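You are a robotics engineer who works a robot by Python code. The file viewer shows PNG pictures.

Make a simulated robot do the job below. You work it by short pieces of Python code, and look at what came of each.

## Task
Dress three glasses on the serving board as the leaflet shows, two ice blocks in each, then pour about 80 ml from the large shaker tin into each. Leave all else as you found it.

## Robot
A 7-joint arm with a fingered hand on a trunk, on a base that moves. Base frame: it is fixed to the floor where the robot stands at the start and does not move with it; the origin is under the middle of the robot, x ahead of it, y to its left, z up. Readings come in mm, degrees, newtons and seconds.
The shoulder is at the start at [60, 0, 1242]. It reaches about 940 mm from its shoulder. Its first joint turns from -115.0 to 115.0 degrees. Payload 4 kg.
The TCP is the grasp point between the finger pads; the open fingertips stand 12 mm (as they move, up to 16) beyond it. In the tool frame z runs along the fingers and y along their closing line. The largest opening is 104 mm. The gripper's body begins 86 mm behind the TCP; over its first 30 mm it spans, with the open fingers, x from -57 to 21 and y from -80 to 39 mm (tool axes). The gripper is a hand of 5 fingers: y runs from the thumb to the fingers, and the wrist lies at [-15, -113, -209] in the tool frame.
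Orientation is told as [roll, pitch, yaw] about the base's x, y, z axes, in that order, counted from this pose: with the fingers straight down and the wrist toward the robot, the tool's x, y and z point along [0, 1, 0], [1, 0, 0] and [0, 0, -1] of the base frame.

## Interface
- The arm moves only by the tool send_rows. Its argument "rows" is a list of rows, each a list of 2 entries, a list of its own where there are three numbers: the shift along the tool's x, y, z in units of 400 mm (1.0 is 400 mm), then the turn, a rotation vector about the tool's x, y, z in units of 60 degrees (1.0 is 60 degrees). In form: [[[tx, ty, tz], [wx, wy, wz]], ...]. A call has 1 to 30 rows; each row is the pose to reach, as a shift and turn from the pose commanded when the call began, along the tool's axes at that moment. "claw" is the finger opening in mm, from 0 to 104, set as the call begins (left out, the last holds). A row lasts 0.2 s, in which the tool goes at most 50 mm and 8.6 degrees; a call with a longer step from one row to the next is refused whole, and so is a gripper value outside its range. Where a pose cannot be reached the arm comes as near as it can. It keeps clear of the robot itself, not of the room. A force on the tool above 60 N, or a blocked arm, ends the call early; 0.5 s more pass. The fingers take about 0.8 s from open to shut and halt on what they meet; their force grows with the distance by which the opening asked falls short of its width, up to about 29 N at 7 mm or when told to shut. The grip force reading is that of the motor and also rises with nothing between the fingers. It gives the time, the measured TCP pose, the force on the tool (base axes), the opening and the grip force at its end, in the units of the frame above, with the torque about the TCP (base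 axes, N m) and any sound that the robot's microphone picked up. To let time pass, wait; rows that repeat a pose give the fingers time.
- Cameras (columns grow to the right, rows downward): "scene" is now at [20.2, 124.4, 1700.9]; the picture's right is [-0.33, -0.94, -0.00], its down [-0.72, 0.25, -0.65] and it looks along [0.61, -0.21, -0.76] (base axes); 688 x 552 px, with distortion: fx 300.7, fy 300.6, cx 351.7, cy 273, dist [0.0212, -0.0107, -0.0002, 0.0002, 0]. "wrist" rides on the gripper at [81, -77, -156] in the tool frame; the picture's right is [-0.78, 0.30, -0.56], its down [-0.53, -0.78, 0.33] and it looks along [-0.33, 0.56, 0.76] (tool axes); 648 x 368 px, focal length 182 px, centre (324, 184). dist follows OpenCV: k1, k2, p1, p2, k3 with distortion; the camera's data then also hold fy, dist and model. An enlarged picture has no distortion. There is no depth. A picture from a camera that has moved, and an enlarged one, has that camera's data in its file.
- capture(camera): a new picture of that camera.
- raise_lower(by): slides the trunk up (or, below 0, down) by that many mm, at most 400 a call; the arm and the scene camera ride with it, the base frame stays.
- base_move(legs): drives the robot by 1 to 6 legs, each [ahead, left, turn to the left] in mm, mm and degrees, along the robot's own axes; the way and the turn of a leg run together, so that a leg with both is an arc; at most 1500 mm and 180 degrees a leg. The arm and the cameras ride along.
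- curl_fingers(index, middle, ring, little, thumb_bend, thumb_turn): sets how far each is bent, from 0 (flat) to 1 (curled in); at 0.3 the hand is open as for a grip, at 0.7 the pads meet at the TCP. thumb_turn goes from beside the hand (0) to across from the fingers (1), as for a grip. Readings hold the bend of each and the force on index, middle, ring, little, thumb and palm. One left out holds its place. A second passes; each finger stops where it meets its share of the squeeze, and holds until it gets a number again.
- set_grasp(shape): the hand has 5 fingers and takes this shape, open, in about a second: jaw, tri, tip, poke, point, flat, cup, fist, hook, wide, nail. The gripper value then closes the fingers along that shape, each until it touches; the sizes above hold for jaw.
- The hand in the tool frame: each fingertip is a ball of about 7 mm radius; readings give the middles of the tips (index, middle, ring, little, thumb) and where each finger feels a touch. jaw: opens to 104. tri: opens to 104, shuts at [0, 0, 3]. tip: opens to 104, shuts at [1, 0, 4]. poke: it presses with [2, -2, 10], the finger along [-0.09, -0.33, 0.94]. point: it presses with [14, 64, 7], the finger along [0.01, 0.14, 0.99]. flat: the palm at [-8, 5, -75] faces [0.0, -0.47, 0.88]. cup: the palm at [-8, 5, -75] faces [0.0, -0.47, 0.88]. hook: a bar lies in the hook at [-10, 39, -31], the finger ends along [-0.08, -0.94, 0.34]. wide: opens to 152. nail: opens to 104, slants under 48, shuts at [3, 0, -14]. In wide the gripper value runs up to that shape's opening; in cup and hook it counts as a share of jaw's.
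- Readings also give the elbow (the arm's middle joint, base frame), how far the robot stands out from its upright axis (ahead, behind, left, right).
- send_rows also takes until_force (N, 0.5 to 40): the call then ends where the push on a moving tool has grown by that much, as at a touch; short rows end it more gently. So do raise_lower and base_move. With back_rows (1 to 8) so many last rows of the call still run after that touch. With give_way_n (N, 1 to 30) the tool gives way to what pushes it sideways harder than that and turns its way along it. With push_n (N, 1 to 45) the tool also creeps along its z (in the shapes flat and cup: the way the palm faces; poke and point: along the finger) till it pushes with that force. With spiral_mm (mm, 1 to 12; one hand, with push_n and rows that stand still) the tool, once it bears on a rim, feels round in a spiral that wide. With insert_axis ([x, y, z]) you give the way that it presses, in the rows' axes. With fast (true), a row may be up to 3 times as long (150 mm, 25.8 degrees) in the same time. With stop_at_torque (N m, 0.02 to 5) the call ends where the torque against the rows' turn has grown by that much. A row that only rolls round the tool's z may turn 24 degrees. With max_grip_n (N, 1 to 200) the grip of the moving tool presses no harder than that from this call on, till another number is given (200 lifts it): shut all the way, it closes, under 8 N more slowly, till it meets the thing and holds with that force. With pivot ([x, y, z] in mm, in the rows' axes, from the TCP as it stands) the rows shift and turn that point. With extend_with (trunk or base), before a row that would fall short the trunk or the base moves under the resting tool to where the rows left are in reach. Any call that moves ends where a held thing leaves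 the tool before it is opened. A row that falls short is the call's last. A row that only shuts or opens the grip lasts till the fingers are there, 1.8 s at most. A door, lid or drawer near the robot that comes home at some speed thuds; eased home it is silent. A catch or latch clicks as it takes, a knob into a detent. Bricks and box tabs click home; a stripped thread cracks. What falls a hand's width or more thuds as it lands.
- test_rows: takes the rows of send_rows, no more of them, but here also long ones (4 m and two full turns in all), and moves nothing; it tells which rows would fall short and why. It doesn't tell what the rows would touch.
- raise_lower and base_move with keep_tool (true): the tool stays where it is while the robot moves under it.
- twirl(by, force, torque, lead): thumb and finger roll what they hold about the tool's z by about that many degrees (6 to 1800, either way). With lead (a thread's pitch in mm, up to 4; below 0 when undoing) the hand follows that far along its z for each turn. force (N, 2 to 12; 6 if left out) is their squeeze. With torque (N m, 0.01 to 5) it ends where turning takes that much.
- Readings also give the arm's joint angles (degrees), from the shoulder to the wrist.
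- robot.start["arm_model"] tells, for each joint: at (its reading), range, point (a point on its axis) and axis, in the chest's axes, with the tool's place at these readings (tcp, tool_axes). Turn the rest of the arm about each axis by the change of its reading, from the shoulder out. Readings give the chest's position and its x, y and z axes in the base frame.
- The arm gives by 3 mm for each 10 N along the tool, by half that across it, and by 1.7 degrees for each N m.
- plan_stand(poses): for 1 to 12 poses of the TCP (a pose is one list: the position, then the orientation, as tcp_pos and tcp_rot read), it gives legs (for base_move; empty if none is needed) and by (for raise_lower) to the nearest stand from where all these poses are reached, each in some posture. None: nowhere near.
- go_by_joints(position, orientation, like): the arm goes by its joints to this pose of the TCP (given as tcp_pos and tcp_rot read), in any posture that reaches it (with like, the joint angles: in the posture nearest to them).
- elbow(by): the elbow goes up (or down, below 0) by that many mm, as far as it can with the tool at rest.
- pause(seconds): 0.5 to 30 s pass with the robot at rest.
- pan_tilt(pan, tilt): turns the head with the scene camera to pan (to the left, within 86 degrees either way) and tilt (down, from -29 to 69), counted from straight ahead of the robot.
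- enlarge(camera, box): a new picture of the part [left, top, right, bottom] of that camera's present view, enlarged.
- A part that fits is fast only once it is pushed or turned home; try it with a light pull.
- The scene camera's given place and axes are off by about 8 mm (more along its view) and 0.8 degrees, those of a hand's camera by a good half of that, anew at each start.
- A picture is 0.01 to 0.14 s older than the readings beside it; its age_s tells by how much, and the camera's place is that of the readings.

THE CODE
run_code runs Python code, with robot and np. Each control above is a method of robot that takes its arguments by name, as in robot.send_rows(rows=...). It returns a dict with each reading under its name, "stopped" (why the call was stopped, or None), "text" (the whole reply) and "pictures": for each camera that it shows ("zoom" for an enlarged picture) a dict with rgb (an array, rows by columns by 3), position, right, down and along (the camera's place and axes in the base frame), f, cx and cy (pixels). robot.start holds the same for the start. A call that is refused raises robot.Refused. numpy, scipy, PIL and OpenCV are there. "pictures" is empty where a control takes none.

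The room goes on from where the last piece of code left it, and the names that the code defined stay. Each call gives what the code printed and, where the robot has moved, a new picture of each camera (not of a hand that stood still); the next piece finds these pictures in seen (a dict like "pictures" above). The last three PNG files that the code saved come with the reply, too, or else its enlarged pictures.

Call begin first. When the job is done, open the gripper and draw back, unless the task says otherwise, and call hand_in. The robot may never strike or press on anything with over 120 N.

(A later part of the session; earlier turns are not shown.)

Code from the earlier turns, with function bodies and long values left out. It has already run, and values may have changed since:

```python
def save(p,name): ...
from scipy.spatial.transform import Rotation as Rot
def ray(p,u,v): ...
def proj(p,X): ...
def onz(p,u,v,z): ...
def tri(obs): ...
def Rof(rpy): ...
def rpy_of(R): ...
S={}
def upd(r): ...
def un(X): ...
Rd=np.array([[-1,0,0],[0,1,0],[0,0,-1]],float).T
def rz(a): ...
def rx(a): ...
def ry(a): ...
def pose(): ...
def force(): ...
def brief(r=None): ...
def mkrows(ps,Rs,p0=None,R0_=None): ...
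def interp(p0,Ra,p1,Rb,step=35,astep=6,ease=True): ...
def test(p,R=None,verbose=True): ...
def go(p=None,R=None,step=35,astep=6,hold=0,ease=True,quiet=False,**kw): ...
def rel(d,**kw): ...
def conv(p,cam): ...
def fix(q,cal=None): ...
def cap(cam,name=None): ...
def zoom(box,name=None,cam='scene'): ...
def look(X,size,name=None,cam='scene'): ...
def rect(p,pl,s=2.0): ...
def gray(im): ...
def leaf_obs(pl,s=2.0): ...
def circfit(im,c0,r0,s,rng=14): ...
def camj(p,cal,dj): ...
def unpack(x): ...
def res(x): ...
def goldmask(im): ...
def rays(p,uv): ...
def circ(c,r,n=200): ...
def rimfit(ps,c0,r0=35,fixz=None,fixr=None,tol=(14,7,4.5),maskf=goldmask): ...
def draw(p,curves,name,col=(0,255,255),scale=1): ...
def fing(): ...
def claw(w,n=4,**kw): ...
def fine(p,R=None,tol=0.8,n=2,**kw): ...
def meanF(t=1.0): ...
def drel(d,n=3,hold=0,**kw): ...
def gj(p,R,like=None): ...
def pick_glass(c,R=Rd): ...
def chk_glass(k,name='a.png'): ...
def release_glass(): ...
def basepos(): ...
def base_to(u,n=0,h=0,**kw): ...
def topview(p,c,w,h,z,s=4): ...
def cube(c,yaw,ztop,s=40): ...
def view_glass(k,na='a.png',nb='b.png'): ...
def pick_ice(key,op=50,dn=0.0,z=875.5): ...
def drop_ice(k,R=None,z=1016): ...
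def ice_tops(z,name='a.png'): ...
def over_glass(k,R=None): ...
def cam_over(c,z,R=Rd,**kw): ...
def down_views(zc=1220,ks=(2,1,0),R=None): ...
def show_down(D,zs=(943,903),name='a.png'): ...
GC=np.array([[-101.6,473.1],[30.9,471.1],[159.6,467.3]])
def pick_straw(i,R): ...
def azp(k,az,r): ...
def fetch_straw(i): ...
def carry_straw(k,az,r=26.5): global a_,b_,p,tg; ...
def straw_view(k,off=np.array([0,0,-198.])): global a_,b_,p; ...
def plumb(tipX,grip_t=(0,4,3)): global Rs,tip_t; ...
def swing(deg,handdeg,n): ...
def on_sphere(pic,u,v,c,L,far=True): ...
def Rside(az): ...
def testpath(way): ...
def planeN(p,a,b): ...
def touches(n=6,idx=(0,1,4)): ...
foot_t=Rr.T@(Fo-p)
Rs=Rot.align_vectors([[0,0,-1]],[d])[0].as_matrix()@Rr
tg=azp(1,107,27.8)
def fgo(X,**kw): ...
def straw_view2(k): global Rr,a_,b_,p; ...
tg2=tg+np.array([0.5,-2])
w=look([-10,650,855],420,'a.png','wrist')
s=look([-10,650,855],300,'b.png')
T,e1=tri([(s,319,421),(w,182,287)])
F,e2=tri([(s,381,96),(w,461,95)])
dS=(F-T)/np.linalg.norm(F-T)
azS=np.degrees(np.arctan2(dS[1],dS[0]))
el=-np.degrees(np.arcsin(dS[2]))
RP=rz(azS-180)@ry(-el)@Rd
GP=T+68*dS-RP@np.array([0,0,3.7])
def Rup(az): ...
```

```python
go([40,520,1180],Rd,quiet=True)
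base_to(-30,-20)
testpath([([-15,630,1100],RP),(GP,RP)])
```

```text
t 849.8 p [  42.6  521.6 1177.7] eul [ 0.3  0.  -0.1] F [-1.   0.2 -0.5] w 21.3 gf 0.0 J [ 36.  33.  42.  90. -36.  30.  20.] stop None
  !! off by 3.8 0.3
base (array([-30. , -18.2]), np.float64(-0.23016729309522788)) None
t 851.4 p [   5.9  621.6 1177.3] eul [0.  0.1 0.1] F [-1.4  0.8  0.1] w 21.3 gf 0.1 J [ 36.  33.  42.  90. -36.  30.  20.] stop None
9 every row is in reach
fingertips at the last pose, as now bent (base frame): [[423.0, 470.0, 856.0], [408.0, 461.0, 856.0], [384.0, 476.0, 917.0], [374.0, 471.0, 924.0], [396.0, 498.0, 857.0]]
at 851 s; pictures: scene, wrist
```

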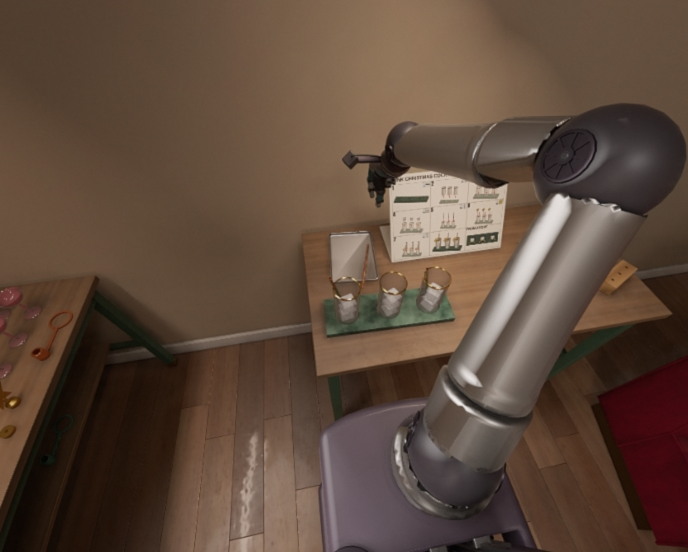

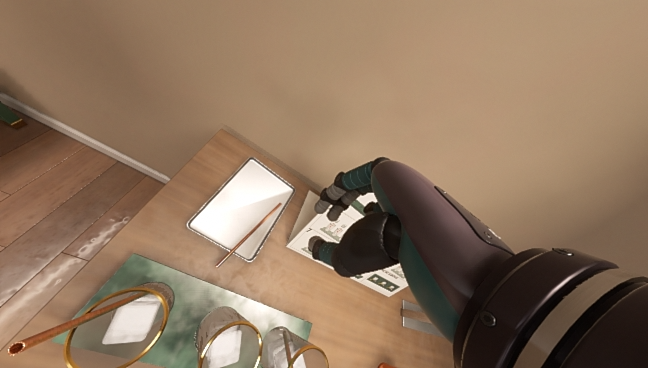

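```python
Rm=rz(0)@ry(-50)@Rd; Rf=rz(85)@ry(-85)@Rd
testpath([([-20,650,1200],Rm),([0,620,1230],Rf),([31,471,1200],Rf),([23,497,1030],Rf)])
go([-20,650,1200],Rm,step=25,astep=5); go([0,620,1230],Rf,step=25,astep=5); print(un(S['elbow']))
go([31,480,1200],Rf,step=25); go([23,497,1110],Rf,step=20); print(un(S['elbow']))
a_=look([*GC[1],960],260,'a.png','wrist'); b_=look([*GC[1],960],260,'b.png')
```

```text
12 every row is in reach
fingertips at the last pose, as now bent (base frame): [[337.0, 372.0, 1021.0], [338.0, 373.0, 1039.0], [313.0, 315.0, 1060.0], [310.0, 311.0, 1071.0], [362.0, 345.0, 1030.0]]
t 855.0 p [ -20.8  648.5 1201.1] eul [ -0.2 -49.9   0.2] F [ 0.3 -0.2  0.3] w 21.3 gf 0.1 J [ -5.  38.  16.  82. -80.  59.  44.] stop None
t 861.0 p [   0.6  622.6 1230. ] eul [  1.2 -85.2  83.8] F [-0.1  0.   1.1] w 21.3 gf 0.0 J [  75.   84.   90.  113. -155.    6.  -16.] stop None
[ 308.9  123.4 1273.5]
t 863.7 p [  33.6  477.7 1198.8] eul [ -2.4 -85.2  87.3] F [ 0.1  0.6 -0.2] w 21.3 gf 0.0 J [ 102.   86.   88.  134. -142.    0.  -34.] stop None
  !! off by 3.7 0.3
t 865.6 p [  22.3  499.6 1110.3] eul [ -1.1 -84.8  86. ] F [ 0.6  0.1 -0.2] w 21.3 gf 0.0 J [  98.  102.   76.  130. -150.    2.  -45.] stop None
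[ 308.9  -12.2 1162.5]
at 866 s; pictures: scene, wrist, a.png, b.png
```

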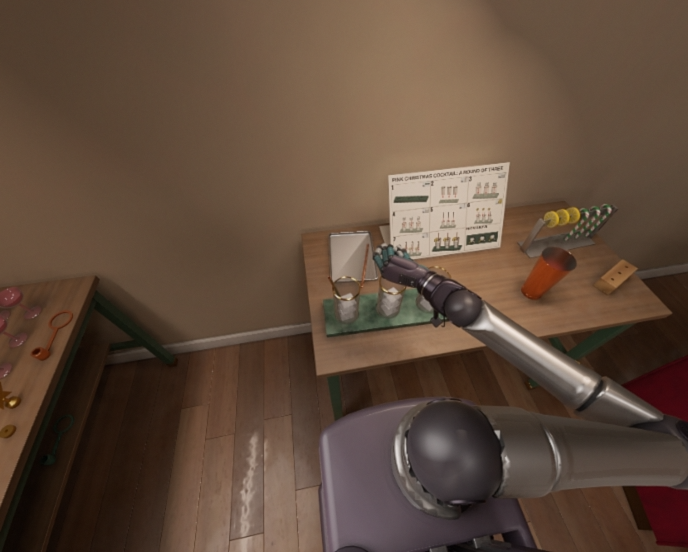

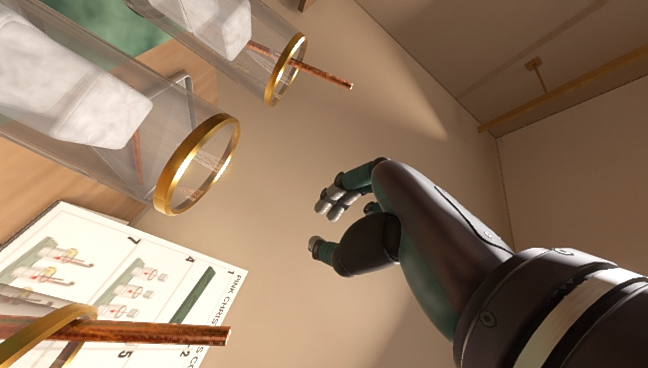

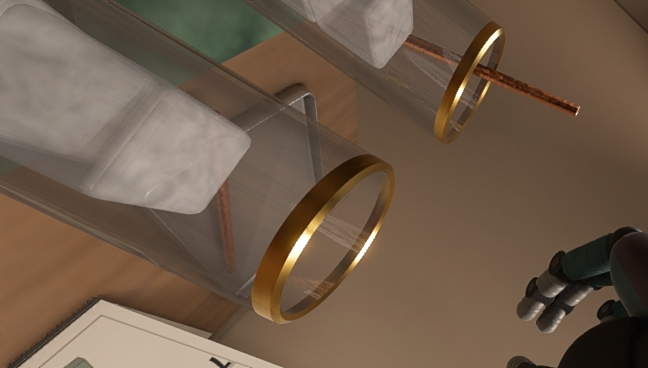

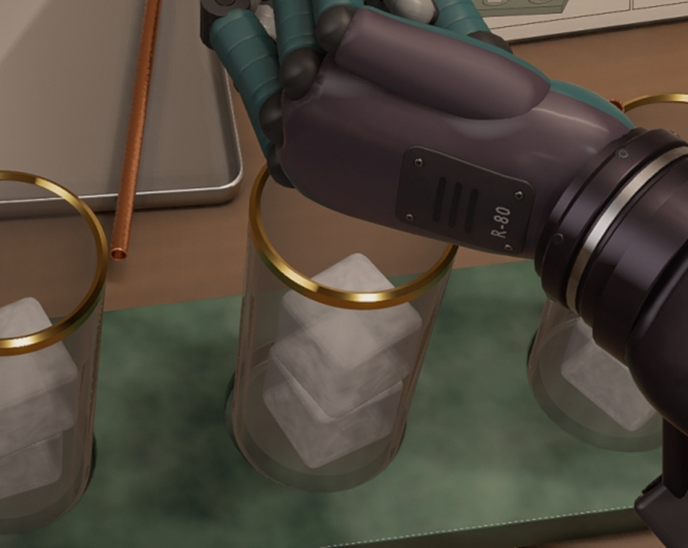

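```python
go([20,520,1200],Rf,step=25,quiet=True); go([0,620,1230],Rf,step=25,quiet=True)
go([0,620,1200],Rm,step=25,astep=5,quiet=True); go([60,560,1150],Rd,step=25,astep=5)
D=down_views(zc=1260); show_down(D)
for k in range(3): rimfit([D[k]],[*GC[k],998.5],37.7,fixz=998.5)
brief()
```

```text
t 878.8 p [  59.6  559.1 1148.8] eul [ 0.2  0.1 -0. ] F [-0.1 -0.6  0.2] w 21.3 gf 0.0 J [  63.   93.  112.  104. -111.   82.   37.] stop None
rim [-100.5  474.   998.5   37.5] n [623] rms 1.4
rim [ 32.3 471.7 998.5  37.6] n [625] rms 1.39
rim [159.8 468.5 998.5  37.5] n [613] rms 1.37
t 884.3 p [ -18.3  543.8 1105.8] eul [-0.1  0.1 -0.3] F [ 0.2 -0.1  1.1] w 21.3 gf 0.0 J [  57.   97.  106.  111. -120.   84.   50.] stop None
at 884 s; pictures: scene, wrist, a.png
```

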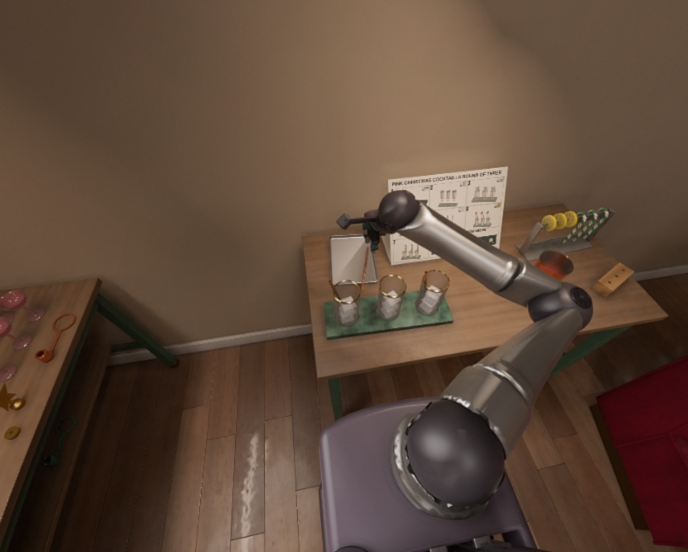

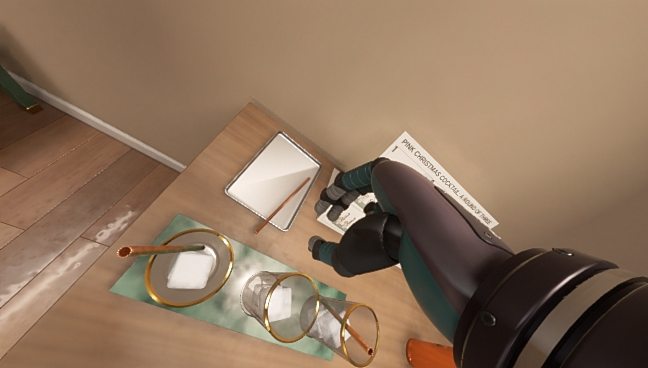

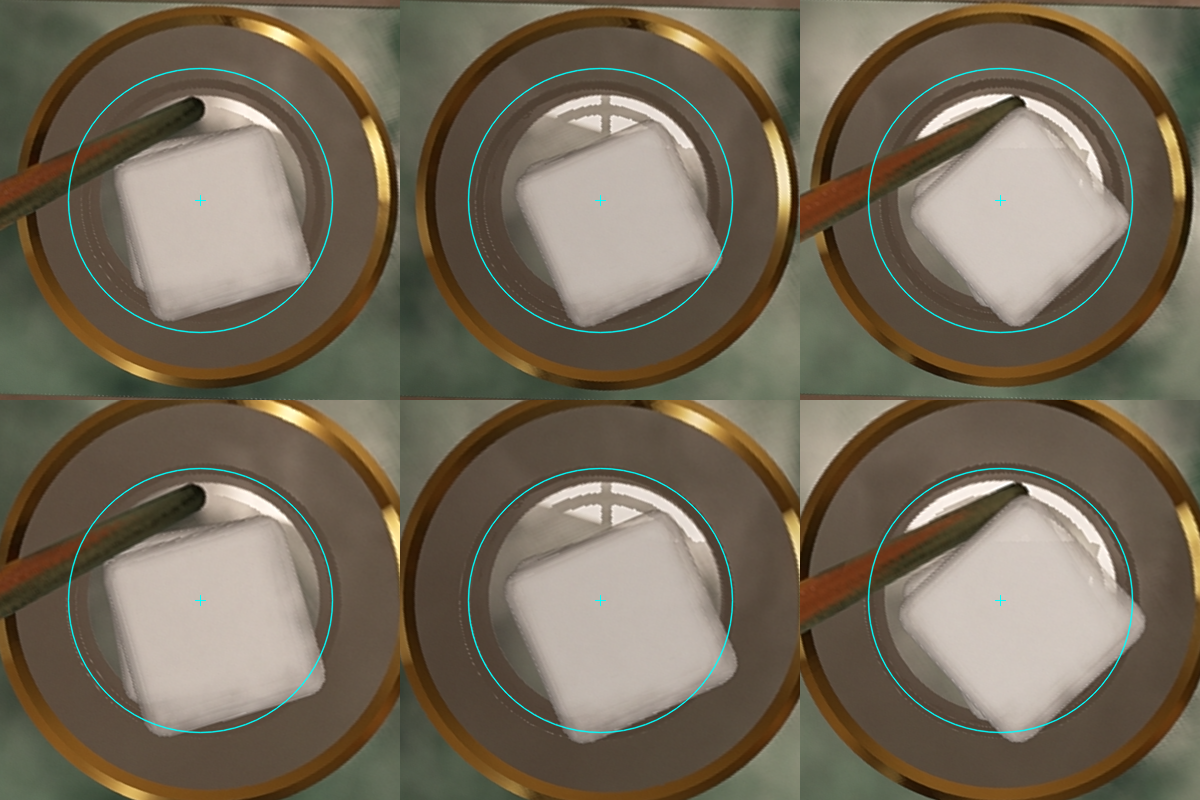

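```python
go([20,560,1200],Rd,quiet=True)
gj([0,620,1180],Rd,like=[20,35,20,90,-20,30,0])
go([-15,632,1100],RP,step=25,astep=5); print(un(S['elbow']))
go(GP+[0,0,110],RP,step=20); print(un(S['elbow']))
```

```text
t 890.2 p [  -0.3  619.6 1180.1] eul [-0.1  0.1 -0.4] F [-0.4 -0.6 -0.1] w 21.3 gf 0.0 J [ 20.  29.  20.  92. -15.  24.   6.] stop None
t 896.2 p [ -14.   631.6 1100. ] eul [   0.1   -2.9 -107.2] F [-0.2  0.1 -0.4] w 21.3 gf 0.0 J [-20.  62. -27.  52. -10.  86. 111.] stop None
[-134.2  327.6 1420.2]
t 898.5 p [-16.5 632.1 969.9] eul [   0.2   -3.  -107.6] F [ 0.4 -0.9  0. ] w 21.3 gf 0.0 J [-20.  74. -26.  51.  -8.  77. 117.] stop None
  !! off by 3.1 0.2
[-139.9  355.3 1354.8]
at 899 s; pictures: scene, wrist
```

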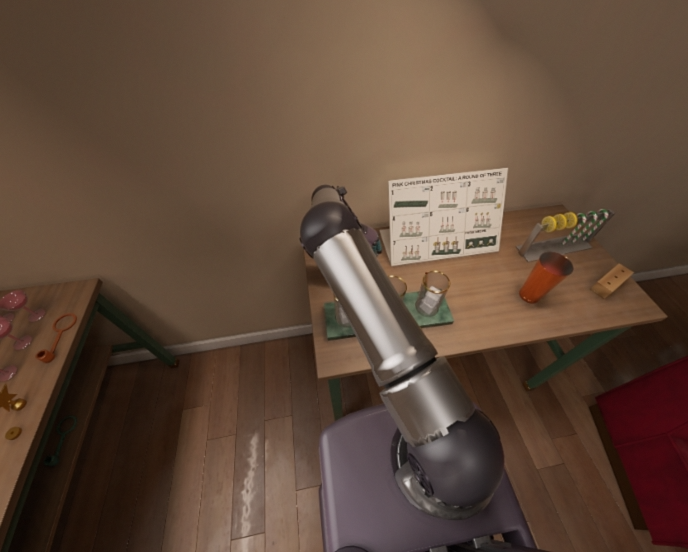

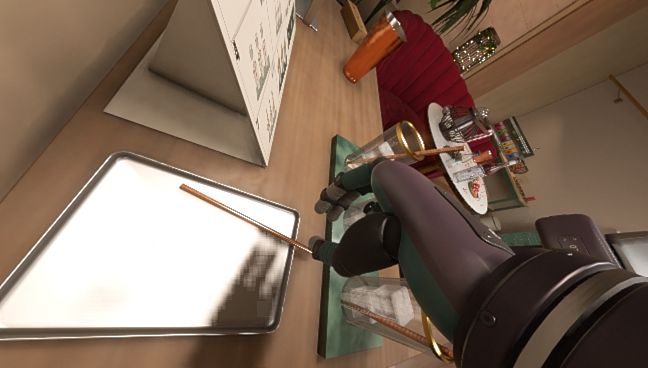

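```python
fine(GP+[0,0,18],RP,step=15); print(un(S['elbow']))
a_=look(GP,200,None,'wrist'); cs=[np.array([T,F]),np.array([T+68*dS])]; draw(a_,cs,'a.png',scale=1.3); w2=look(T+105*dS,420,None,'wrist'); draw(w2,cs,'b.png'); fing()
```

```text
t 900.7 p [-12.8 627.1 877.4] eul [   0.2   -3.  -107.6] F [-0.9 -1.4  0.5] w 21.3 gf 0.2 J [-18.  84. -25.  45.  -6.  73. 120.] stop None
  !! off by 3.2 0.2
t 902.2 p [-15.2 628.6 878.5] eul [  -0.3   -2.5 -107.6] F [-0.7  0.3  0.4] w 21.3 gf 0.1 J [-18.  84. -25.  45.  -6.  72. 121.] stop None
[-141.3  370.2 1289.7]
{'gripper_width': 21.3, 'finger_force': 0.1, 'shape': 'tri', 'bend': [0.62, 0.61, 0.95, 0.96, 0.62, 1.0], 'finger forces': [0.1, 0.0, 0.1, 0.0, 0.1, 0.1], 'fingertips': [[9.1, 18.1, 3.7], [-9.7, 17.0, 4.2], [-24.5, -6.4, -55.7], [-36.3, -7.8, -62.7], [0.5, -19.3, 2.9]]}
at 902 s; pictures: scene, wrist, a.png, b.png
```

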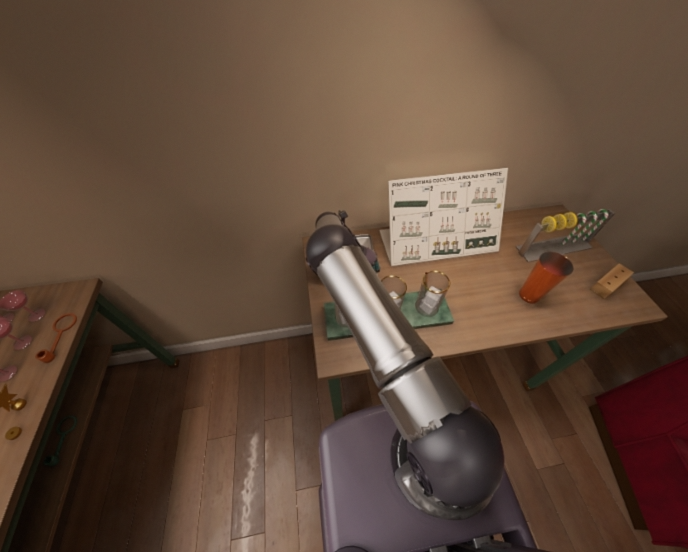

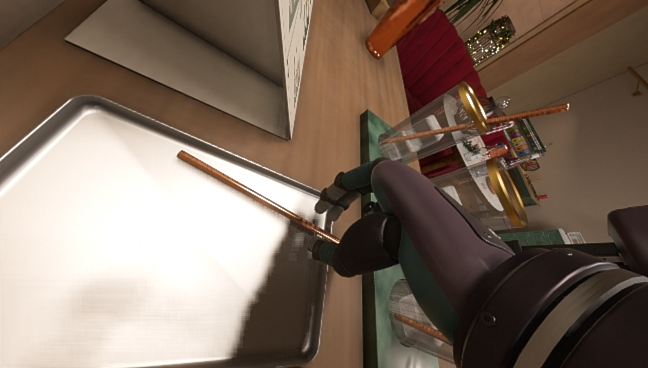

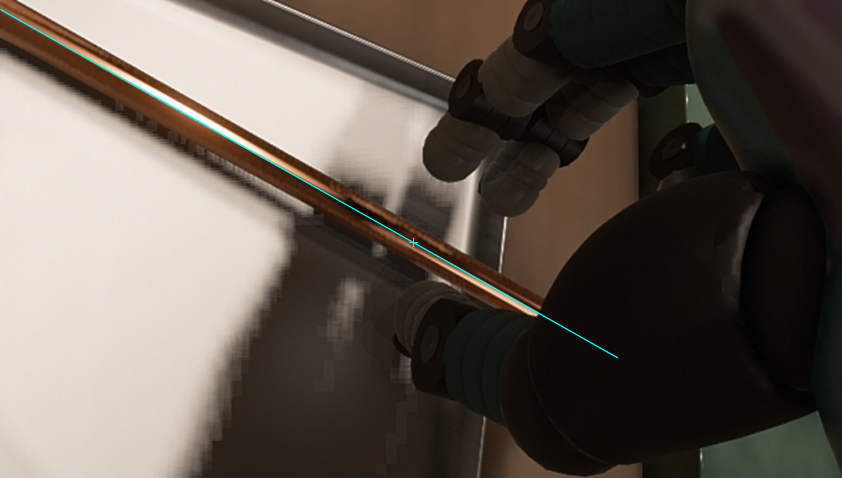

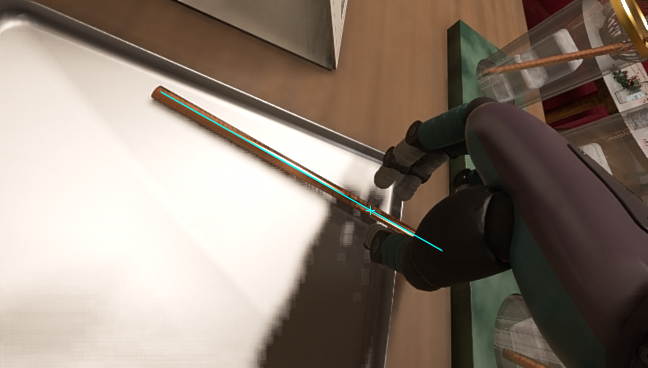

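```python
G_=T+73*dS; G_[2]=854.5
GP=G_-RP@np.array([0,0,3.7])
go(GP,RP,step=3,until_force=1.5)
if not S['stopped']:
    fine(GP,RP,tol=0.6,n=2)
    claw(0,8,max_grip_n=5); touches(5)
    a_=look(GP,200,'a.png','wrist')
else: fing()
```

```text
t 904.6 p [-13.4 635.  858.4] eul [  -0.1   -3.2 -107.6] F [ 0.3  0.1 -0.4] w 21.3 gf 0.1 J [-17.  88. -25.  39.  -6.  74. 120.] stop None
t 906.2 p [-13.6 634.6 858.2] eul [   0.1   -2.9 -107.8] F [0.8 0.9 0. ] w 21.3 gf 0.0 J [-17.  88. -25.  40.  -6.  73. 121.] stop None
touch [[8.5, 2.7, 2.0], [-8.7, 1.6, 1.7], [-0.7, -4.8, 2.3]] tips [[8.4, 8.0, 4.2], [-8.8, 6.8, 4.8], [-1.2, -11.1, 3.0]] w 3.0 ff [1.9, 3.6, 0.0, 0.0, 5.5, 0.1]
at 911 s; pictures: scene, wrist, a.png
```

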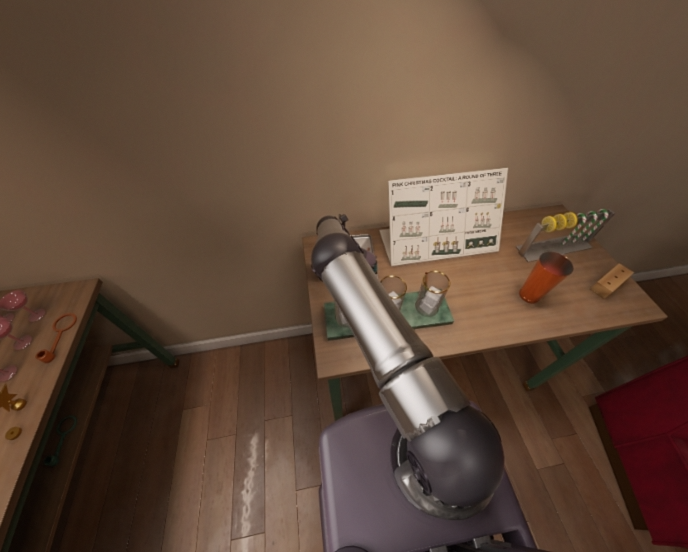

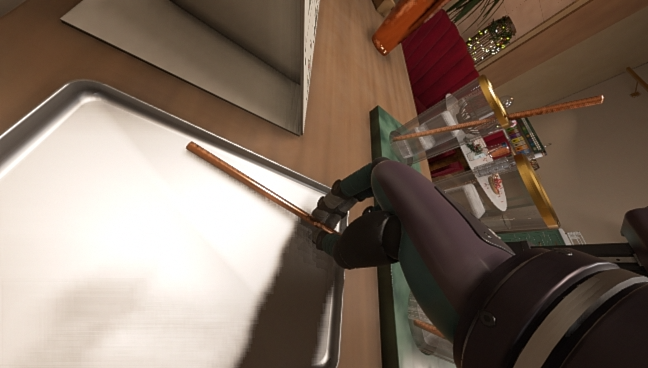

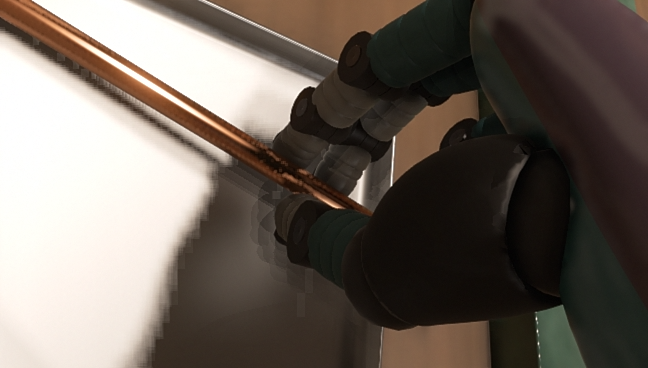

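```python
claw(16,4); drel([0,0,2.2],2,1)
claw(0,8,max_grip_n=5); touches(5)
Rm=rz(0)@ry(-55)@Rd; Rf=rz(100)@ry(-85)@Rd
testpath([([-14,635,1000],RP),([-20,640,1130],rz(-50)@ry(-25)@Rd),([-20,645,1200],Rm),([0,620,1230],Rf),([31,471,1200],Rf),([21,494,1030],Rf)])
```

```text
t 913.6 p [-12.5 635.6 859.9] eul [   0.1   -2.9 -107.8] F [ 0.1  0.3 -0.5] w 15.0 gf 0.0 J [-17.  88. -25.  40.  -6.  74. 121.] stop None
touch [[9.0, 2.0, 3.9], [-9.2, 3.0, 3.8], [-0.1, -5.3, 3.1]] tips [[9.9, 7.2, 3.6], [-9.3, 8.6, 4.1], [-0.7, -11.7, 3.1]] w 2.5 ff [3.3, 2.6, 0.1, 0.0, 6.0, 0.1]
19 every row is in reach
fingertips at the last pose, as now bent (base frame): [[338.0, 361.0, 1019.0], [337.0, 363.0, 1038.0], [315.0, 299.0, 1059.0], [314.0, 295.0, 1071.0], [353.0, 351.0, 1029.0]]
at 918 s; pictures: scene, wrist
```

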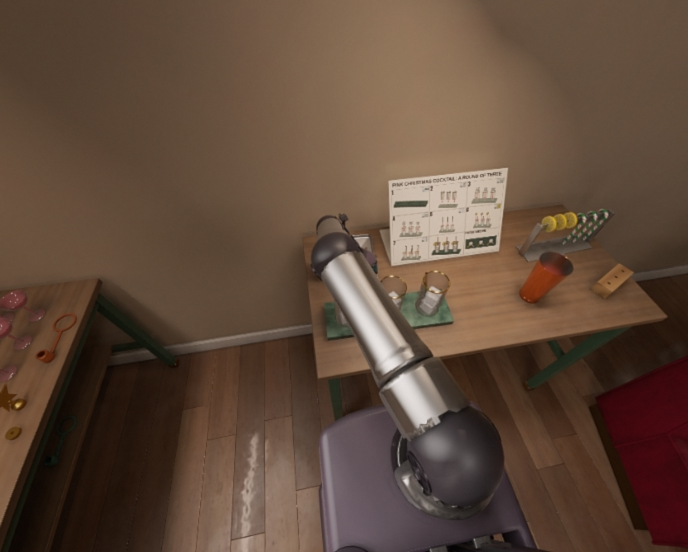

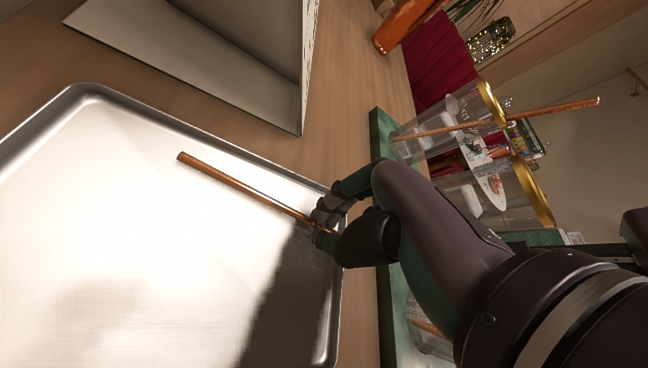

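```python
brief(); 
try:
    fing()
except Exception as e: print(e)
print(S.keys())
```

```text
t 918.1 p [-12.6 635.7 859.9] eul [   0.1   -2.9 -107.8] F [ 0.4 -1.2 -0.2] w 2.5 gf 5.1 J [-17.  88. -25.  40.  -6.  74. 121.] stop None
{'gripper_width': 2.5, 'finger_force': 5.1, 'shape': 'tri', 'bend': [0.69, 0.69, 1.0, 1.0, 0.68, 1.0], 'finger forces': [3.3, 2.6, 0.1, 0.0, 6.0, 0.1], 'fingertips': [[9.9, 7.2, 3.6], [-9.3, 8.6, 4.1], [-25.4, -4.8, -64.4], [-37.1, -5.8, -69.3], [-0.7, -11.7, 3.1]], 'touch': [[9.6, 2.2, 3.7], [-9.0, 2.9, 3.8], None, None, [-0.2, -5.7, 2.5]]}
dict_keys(['stopped', 'text', 't', 'tcp_pos', 'tcp_rot', 'ft_force', 'mean force', 'wrist_torque', 'gripper_width', 'finger_force', 'shape', 'bend', 'finger forces', 'fingertips', 'touch', 'joint angles', 'elbow', 'trunk travel left (down, up)', 'robot x, y, heading', 'stands out', 'chest position', 'chest axes', 'head pan, tilt'])
at 918 s; pictures: none, as the robot has not moved
```

```python
go([-13,635.5,880],RP,step=5); touches(2)
go([-14,635,1000],RP,step=15); touches(2)
p,Rr=pose()
look(p,320,'a.png'); cap('wrist','b.png')
```

```text
t 919.8 p [-13.9 634.3 879.9] eul [  -0.3   -2.9 -107.1] F [-0.1  0.6 -0.2] w 1.9 gf 4.6 J [-18.  85. -25.  43.  -6.  73. 120.] stop None
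touch [[8.6, 2.2, 3.9], [-9.0, 2.8, 4.3], [0.6, -4.7, 3.4]] tips [[9.1, 7.6, 3.8], [-8.4, 8.6, 3.8], [0.4, -11.0, 3.6]] w 0.6 ff [3.2, 2.3, 0.0, 0.0, 5.6, 0.1]
t 923.3 p [-12.6 634.9 999.4] eul [   0.1   -2.7 -107.8] F [ 0.5  0.5 -0.7] w 0.5 gf 4.7 J [-19.  71. -25.  51.  -9.  79. 116.] stop None
touch [[9.0, 2.0, 4.0], [-8.3, 2.8, 3.7], [0.2, -5.0, 4.2]] tips [[8.9, 8.2, 4.2], [-7.8, 9.3, 3.9], [-0.1, -11.1, 3.8]] w 0.5 ff [3.2, 2.4, 0.1, 0.1, 5.6, 0.1]
at 924 s; pictures: scene, wrist, a.png, b.png
```

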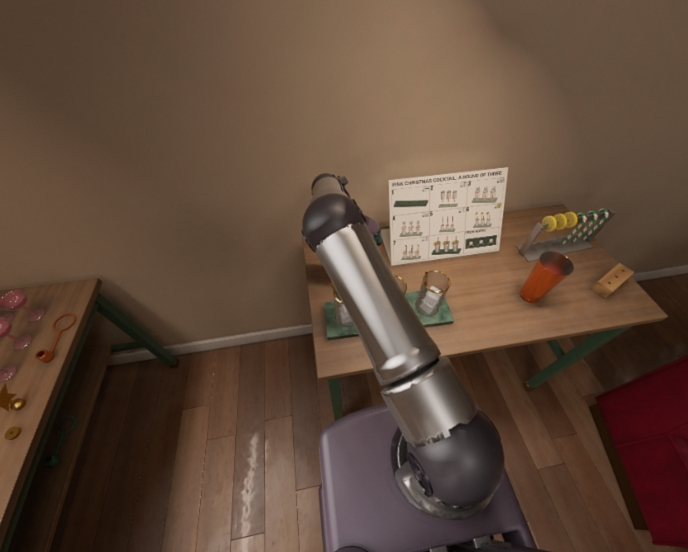

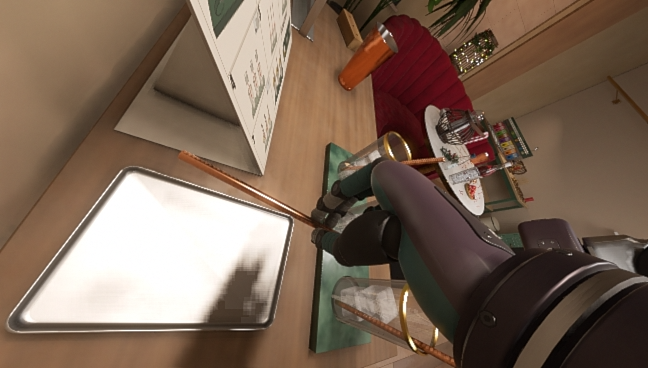

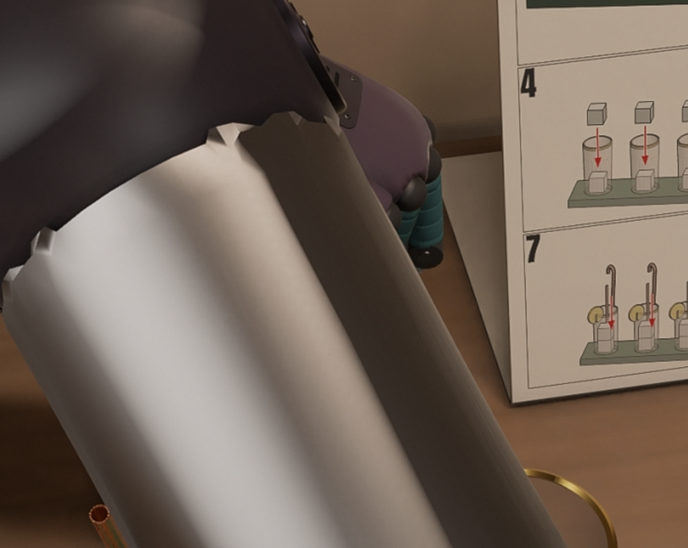

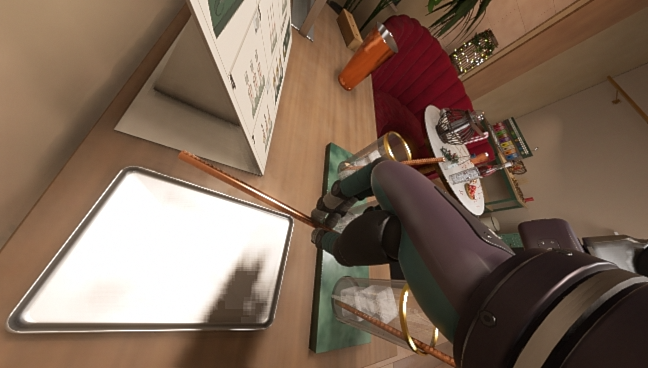

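```python
Rm=rz(0)@ry(-55)@Rd; Rf=rz(100)@ry(-85)@Rd
go([-20,640,1130],rz(-50)@ry(-25)@Rd,step=15,astep=3); touches(1)
go([-20,645,1200],Rm,step=15,astep=3); touches(1)
cap('wrist','b.png')
```

```text
t 929.3 p [ -20.4  639.9 1130.8] eul [ -0.1 -25.1 -49.7] F [-0.   0.6 -0.3] w 1.1 gf 4.9 J [-23.  54. -22.  62. -28.  68.  62.] stop None
touch [[9.5, 3.6, 4.7], [-9.5, 3.2, 3.8], [0.7, -4.7, 4.1]] tips [[8.8, 8.4, 4.8], [-8.9, 7.6, 4.1], [1.3, -10.3, 2.9]] w 1.2 ff [3.1, 2.6, 0.0, 0.0, 5.7, 0.0]
t 934.5 p [ -20.8  645.1 1200.1] eul [  0.  -54.9  -0.2] F [-0.3  1.1 -0.2] w 0.9 gf 5.0 J [-35.  42. -26.  84. -61.  44.  41.] stop None
touch [[8.5, 2.5, 3.9], [-8.2, 3.2, 3.3], [-0.5, -5.8, 3.7]] tips [[7.9, 8.1, 5.0], [-8.0, 9.6, 3.4], [-0.3, -10.0, 3.1]] w 0.9 ff [3.1, 2.3, 0.0, 0.0, 5.4, 0.0]
at 935 s; pictures: scene, wrist, b.png
```

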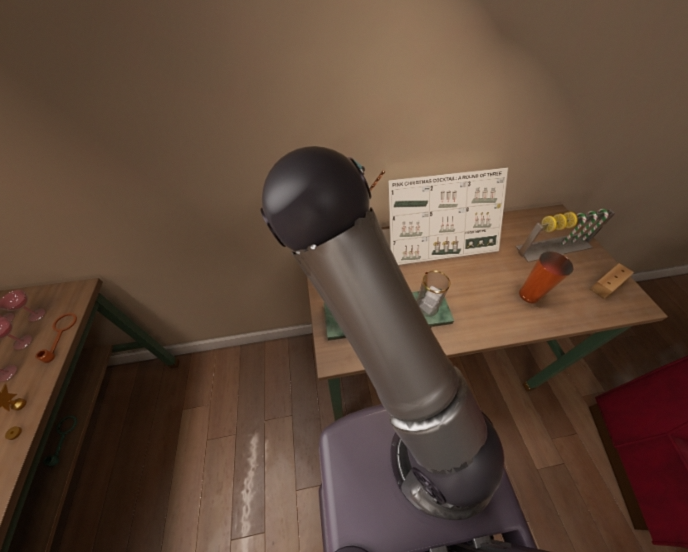

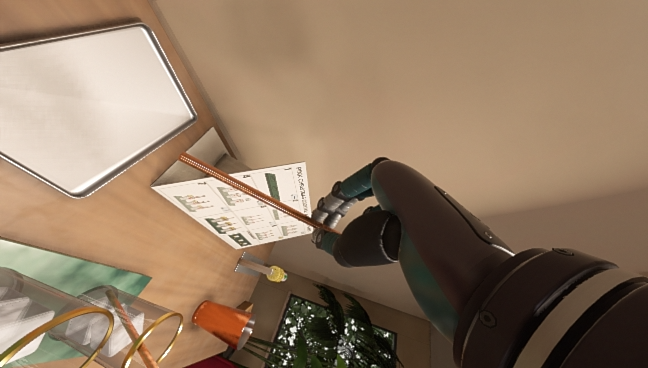

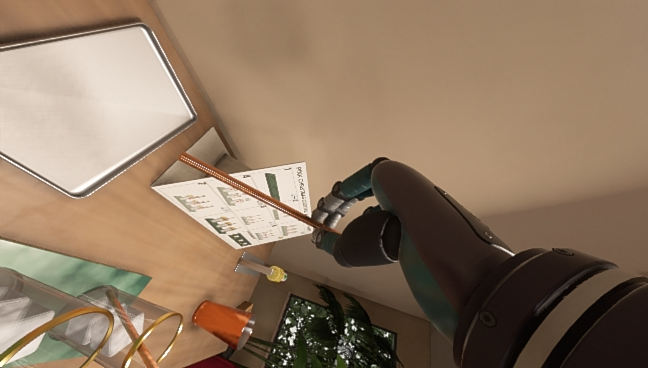

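```python
go([0,620,1230],Rf,step=15,astep=3.5); touches(1)
go([31,471,1200],Rf,step=15,astep=3); touches(1)
p,Rr=pose()
F=p+Rr@np.array([137,-1.5,3.7]); print(F)
a_=look(F,220,None); b_=look(F,220,None,'wrist')
draw(a_,[np.array([F]),circ([*GC[1],998.5],37.7)],'a.png'); draw(b_,[np.array([F]),circ([*GC[1],998.5],37.7)],'b.png')
```

```text
t 945.3 p [   2.3  620.  1229.2] eul [  1.1 -84.8  99.1] F [0.7 0.4 0.6] w 2.2 gf 4.6 J [ -4.  44. -38. 103. -63. -94. -42.] stop None
touch [[8.4, 3.0, 4.3], [-9.1, 4.3, 4.2], [-0.1, -4.9, 4.1]] tips [[8.7, 7.4, 4.6], [-8.0, 9.6, 3.4], [-0.3, -10.0, 3.1]] w 2.2 ff [3.7, 2.0, 0.0, 0.0, 5.7, 0.0]
t 948.9 p [  31.8  471.9 1199.2] eul [  0.  -85.2  99.8] F [-0.1  0.4 -1. ] w 2.2 gf 4.9 J [  11.   37.  -33.  125.  -80. -102.  -62.] stop None
touch [[8.5, 1.9, 4.2], [-9.0, 4.3, 3.8], [0.2, -4.9, 4.1]] tips [[8.7, 7.4, 4.6], [-8.0, 9.6, 3.4], [-0.3, -10.0, 3.1]] w 2.2 ff [3.6, 2.1, 0.0, 0.0, 5.6, 0.0]
[  34.5  464.5 1062.5]
at 949 s; pictures: scene, wrist, a.png, b.png
```

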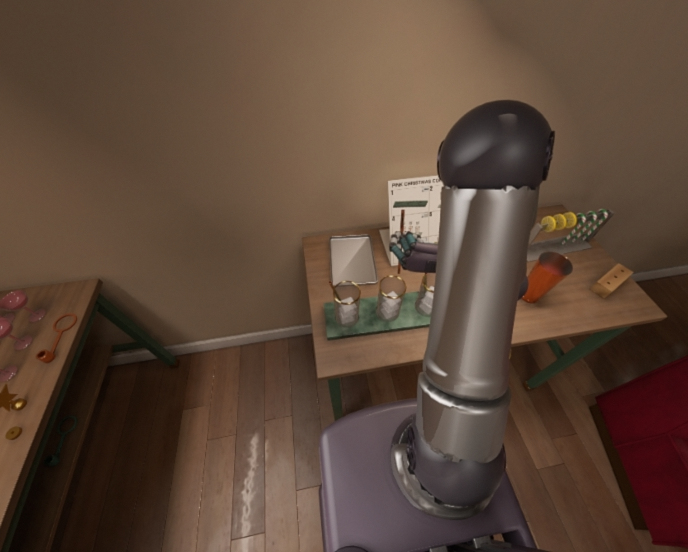

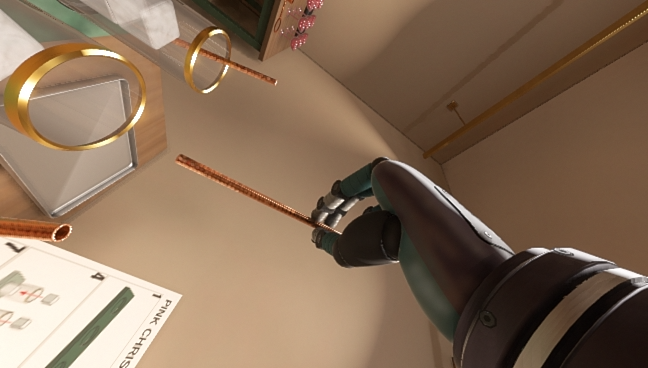

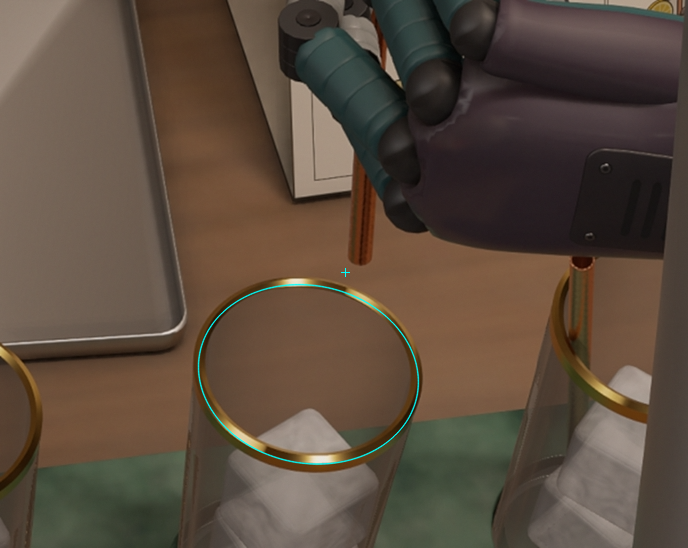

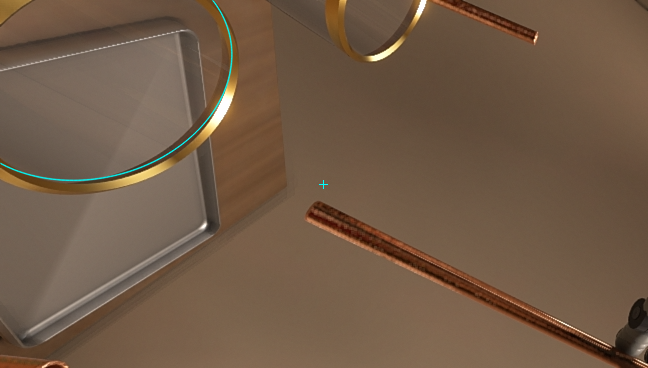

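```python
Ft,res=tri([(a_,360.5,260),(b_,313,210)]); print(Ft,res)
foot_t=Rr.T@(Ft-p); print(foot_t)
g_=p+Rr@np.array([0,-1,4.]); d=(Ft-g_); print(np.linalg.norm(d), d/np.linalg.norm(d))
# rim check in both pictures
a2=look([*GC[1],1020],150,None); b2=look([*GC[1],1020],200,None,'wrist')
draw(a2,[np.array([Ft]),circ([*GC[1],998.5],37.7)],'a.png'); draw(b2,[np.array([Ft]),circ([*GC[1],998.5],37.7)],'b.png')
```

```text
[  41.3  469.1 1063.6] [1.5 1.5]
[135.6  -9.    7. ]
135.84855641048534 [ 0.1 -0.1 -1. ]
at 949 s; pictures: a.png, b.png
```

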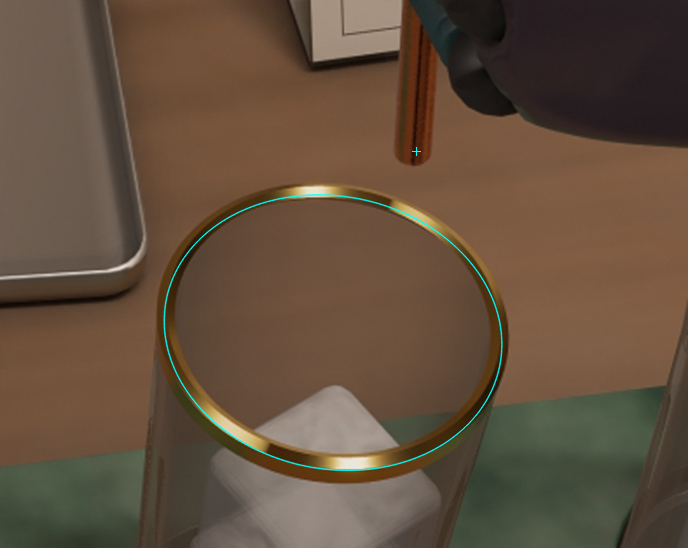

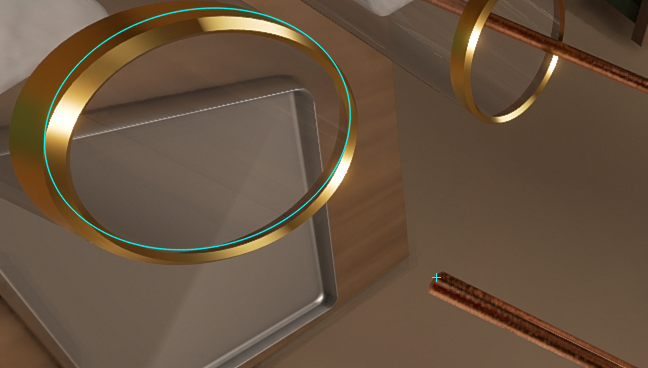

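```python
d=Rr@(foot_t-np.array([0,-1,4.])); d/=np.linalg.norm(d)
ax=np.cross(d,[0,0,-1]); ang=np.arcsin(np.linalg.norm(ax)); print(np.degrees(ang))
Rs=Rot.from_rotvec(ax/np.linalg.norm(ax)*ang).as_matrix()@Rr
tg=azp(1,114,25); print(tg)
print(testpath([(np.array([*GC[1],1050.])-Rs@foot_t,Rs),(np.array([*GC[1],965.])-Rs@foot_t,Rs),(np.array([*tg,965.])-Rs@foot_t,Rs),(np.array([*tg,890.])-Rs@foot_t,Rs)]))
fgo([*GC[1],1050],step=8,astep=1.5)
fgo([*(GC[1]+[-2,5]),1010],step=10)
straw_view2(1)
```

```text
4.876307399454163
[ 20.7 493.9]
4 every row is in reach
fingertips at the last pose, as now bent (base frame): [[334.0, 361.0, 1017.0], [334.0, 361.0, 1034.0], [312.0, 296.0, 1051.0], [311.0, 291.0, 1063.0], [349.0, 351.0, 1025.0]]
None
t 951.1 p [  30.3  466.3 1186.1] eul [ 70.6 -86.4  29.4] F [-0.1  0.1 -0.3] w 1.7 gf 5.1 J [  23.   39.  -20.  125.  -82. -102.  -68.] stop None
t 953.1 p [  30.   472.2 1145.1] eul [ 70.6 -86.4  29.5] F [ 1.  -0.5  0.1] w 1.7 gf 5.4 J [  26.   46.  -15.  123.  -82. -100.  -73.] stop None
at 953 s; pictures: scene, wrist, c.png, b.png
```

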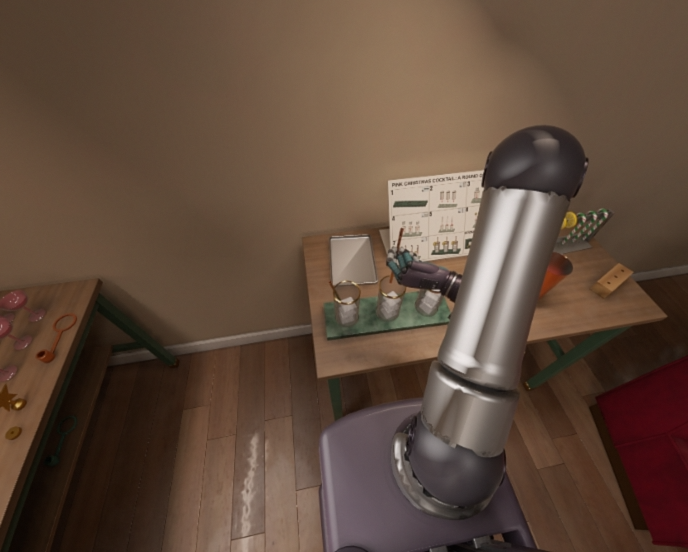

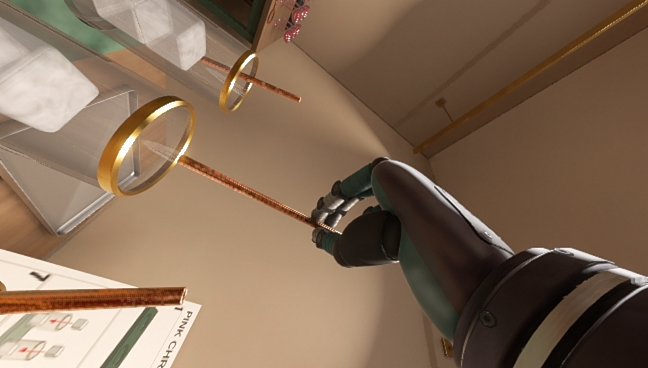

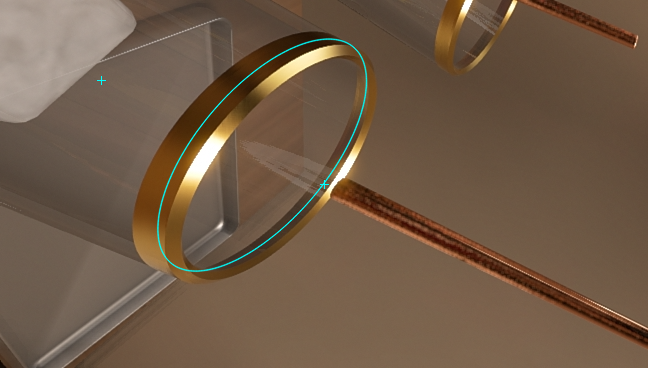

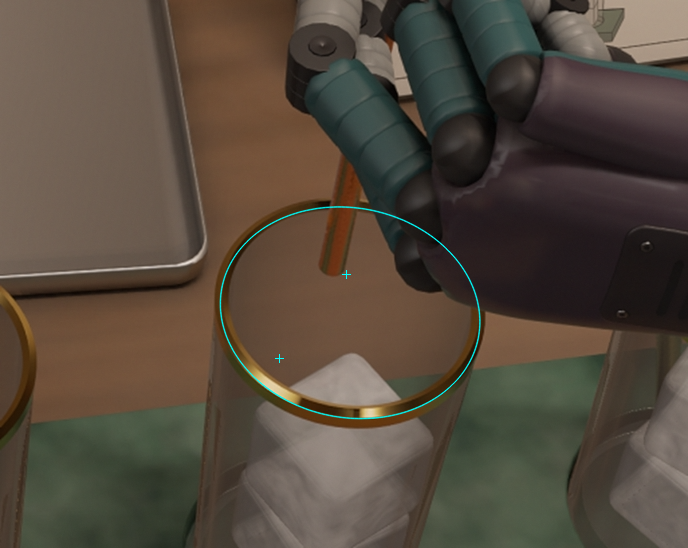

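```python
Ft,res=tri([(b_,331,270),(a_,338,189)]); print(Ft,res)
p,Rr=pose(); foot_t=Rr.T@(Ft-p); print(foot_t)
fgo([*(GC[1]+[-3,7]),968],step=8)
straw_view2(1); touches(1)
```

```text
[  26.8  478.7 1010.8] [1.5 1.5]
[134.   -5.9   9.8]
t 955.3 p [  30.6  471.4 1103.2] eul [ 67.6 -86.3  32.3] F [ 0.   0.4 -0.4] w 1.7 gf 4.9 J [  29.   54.  -12.  120.  -82. -100.  -79.] stop None
touch [[8.3, 2.3, 4.4], [-9.2, 4.2, 3.4], [0.0, -4.3, 4.4]] tips [[9.2, 8.4, 4.9], [-8.0, 9.6, 3.4], [-0.3, -10.0, 3.1]] w 1.7 ff [3.0, 2.5, 0.0, 0.1, 5.4, 0.0]
at 956 s; pictures: scene, wrist, c.png, b.png
```

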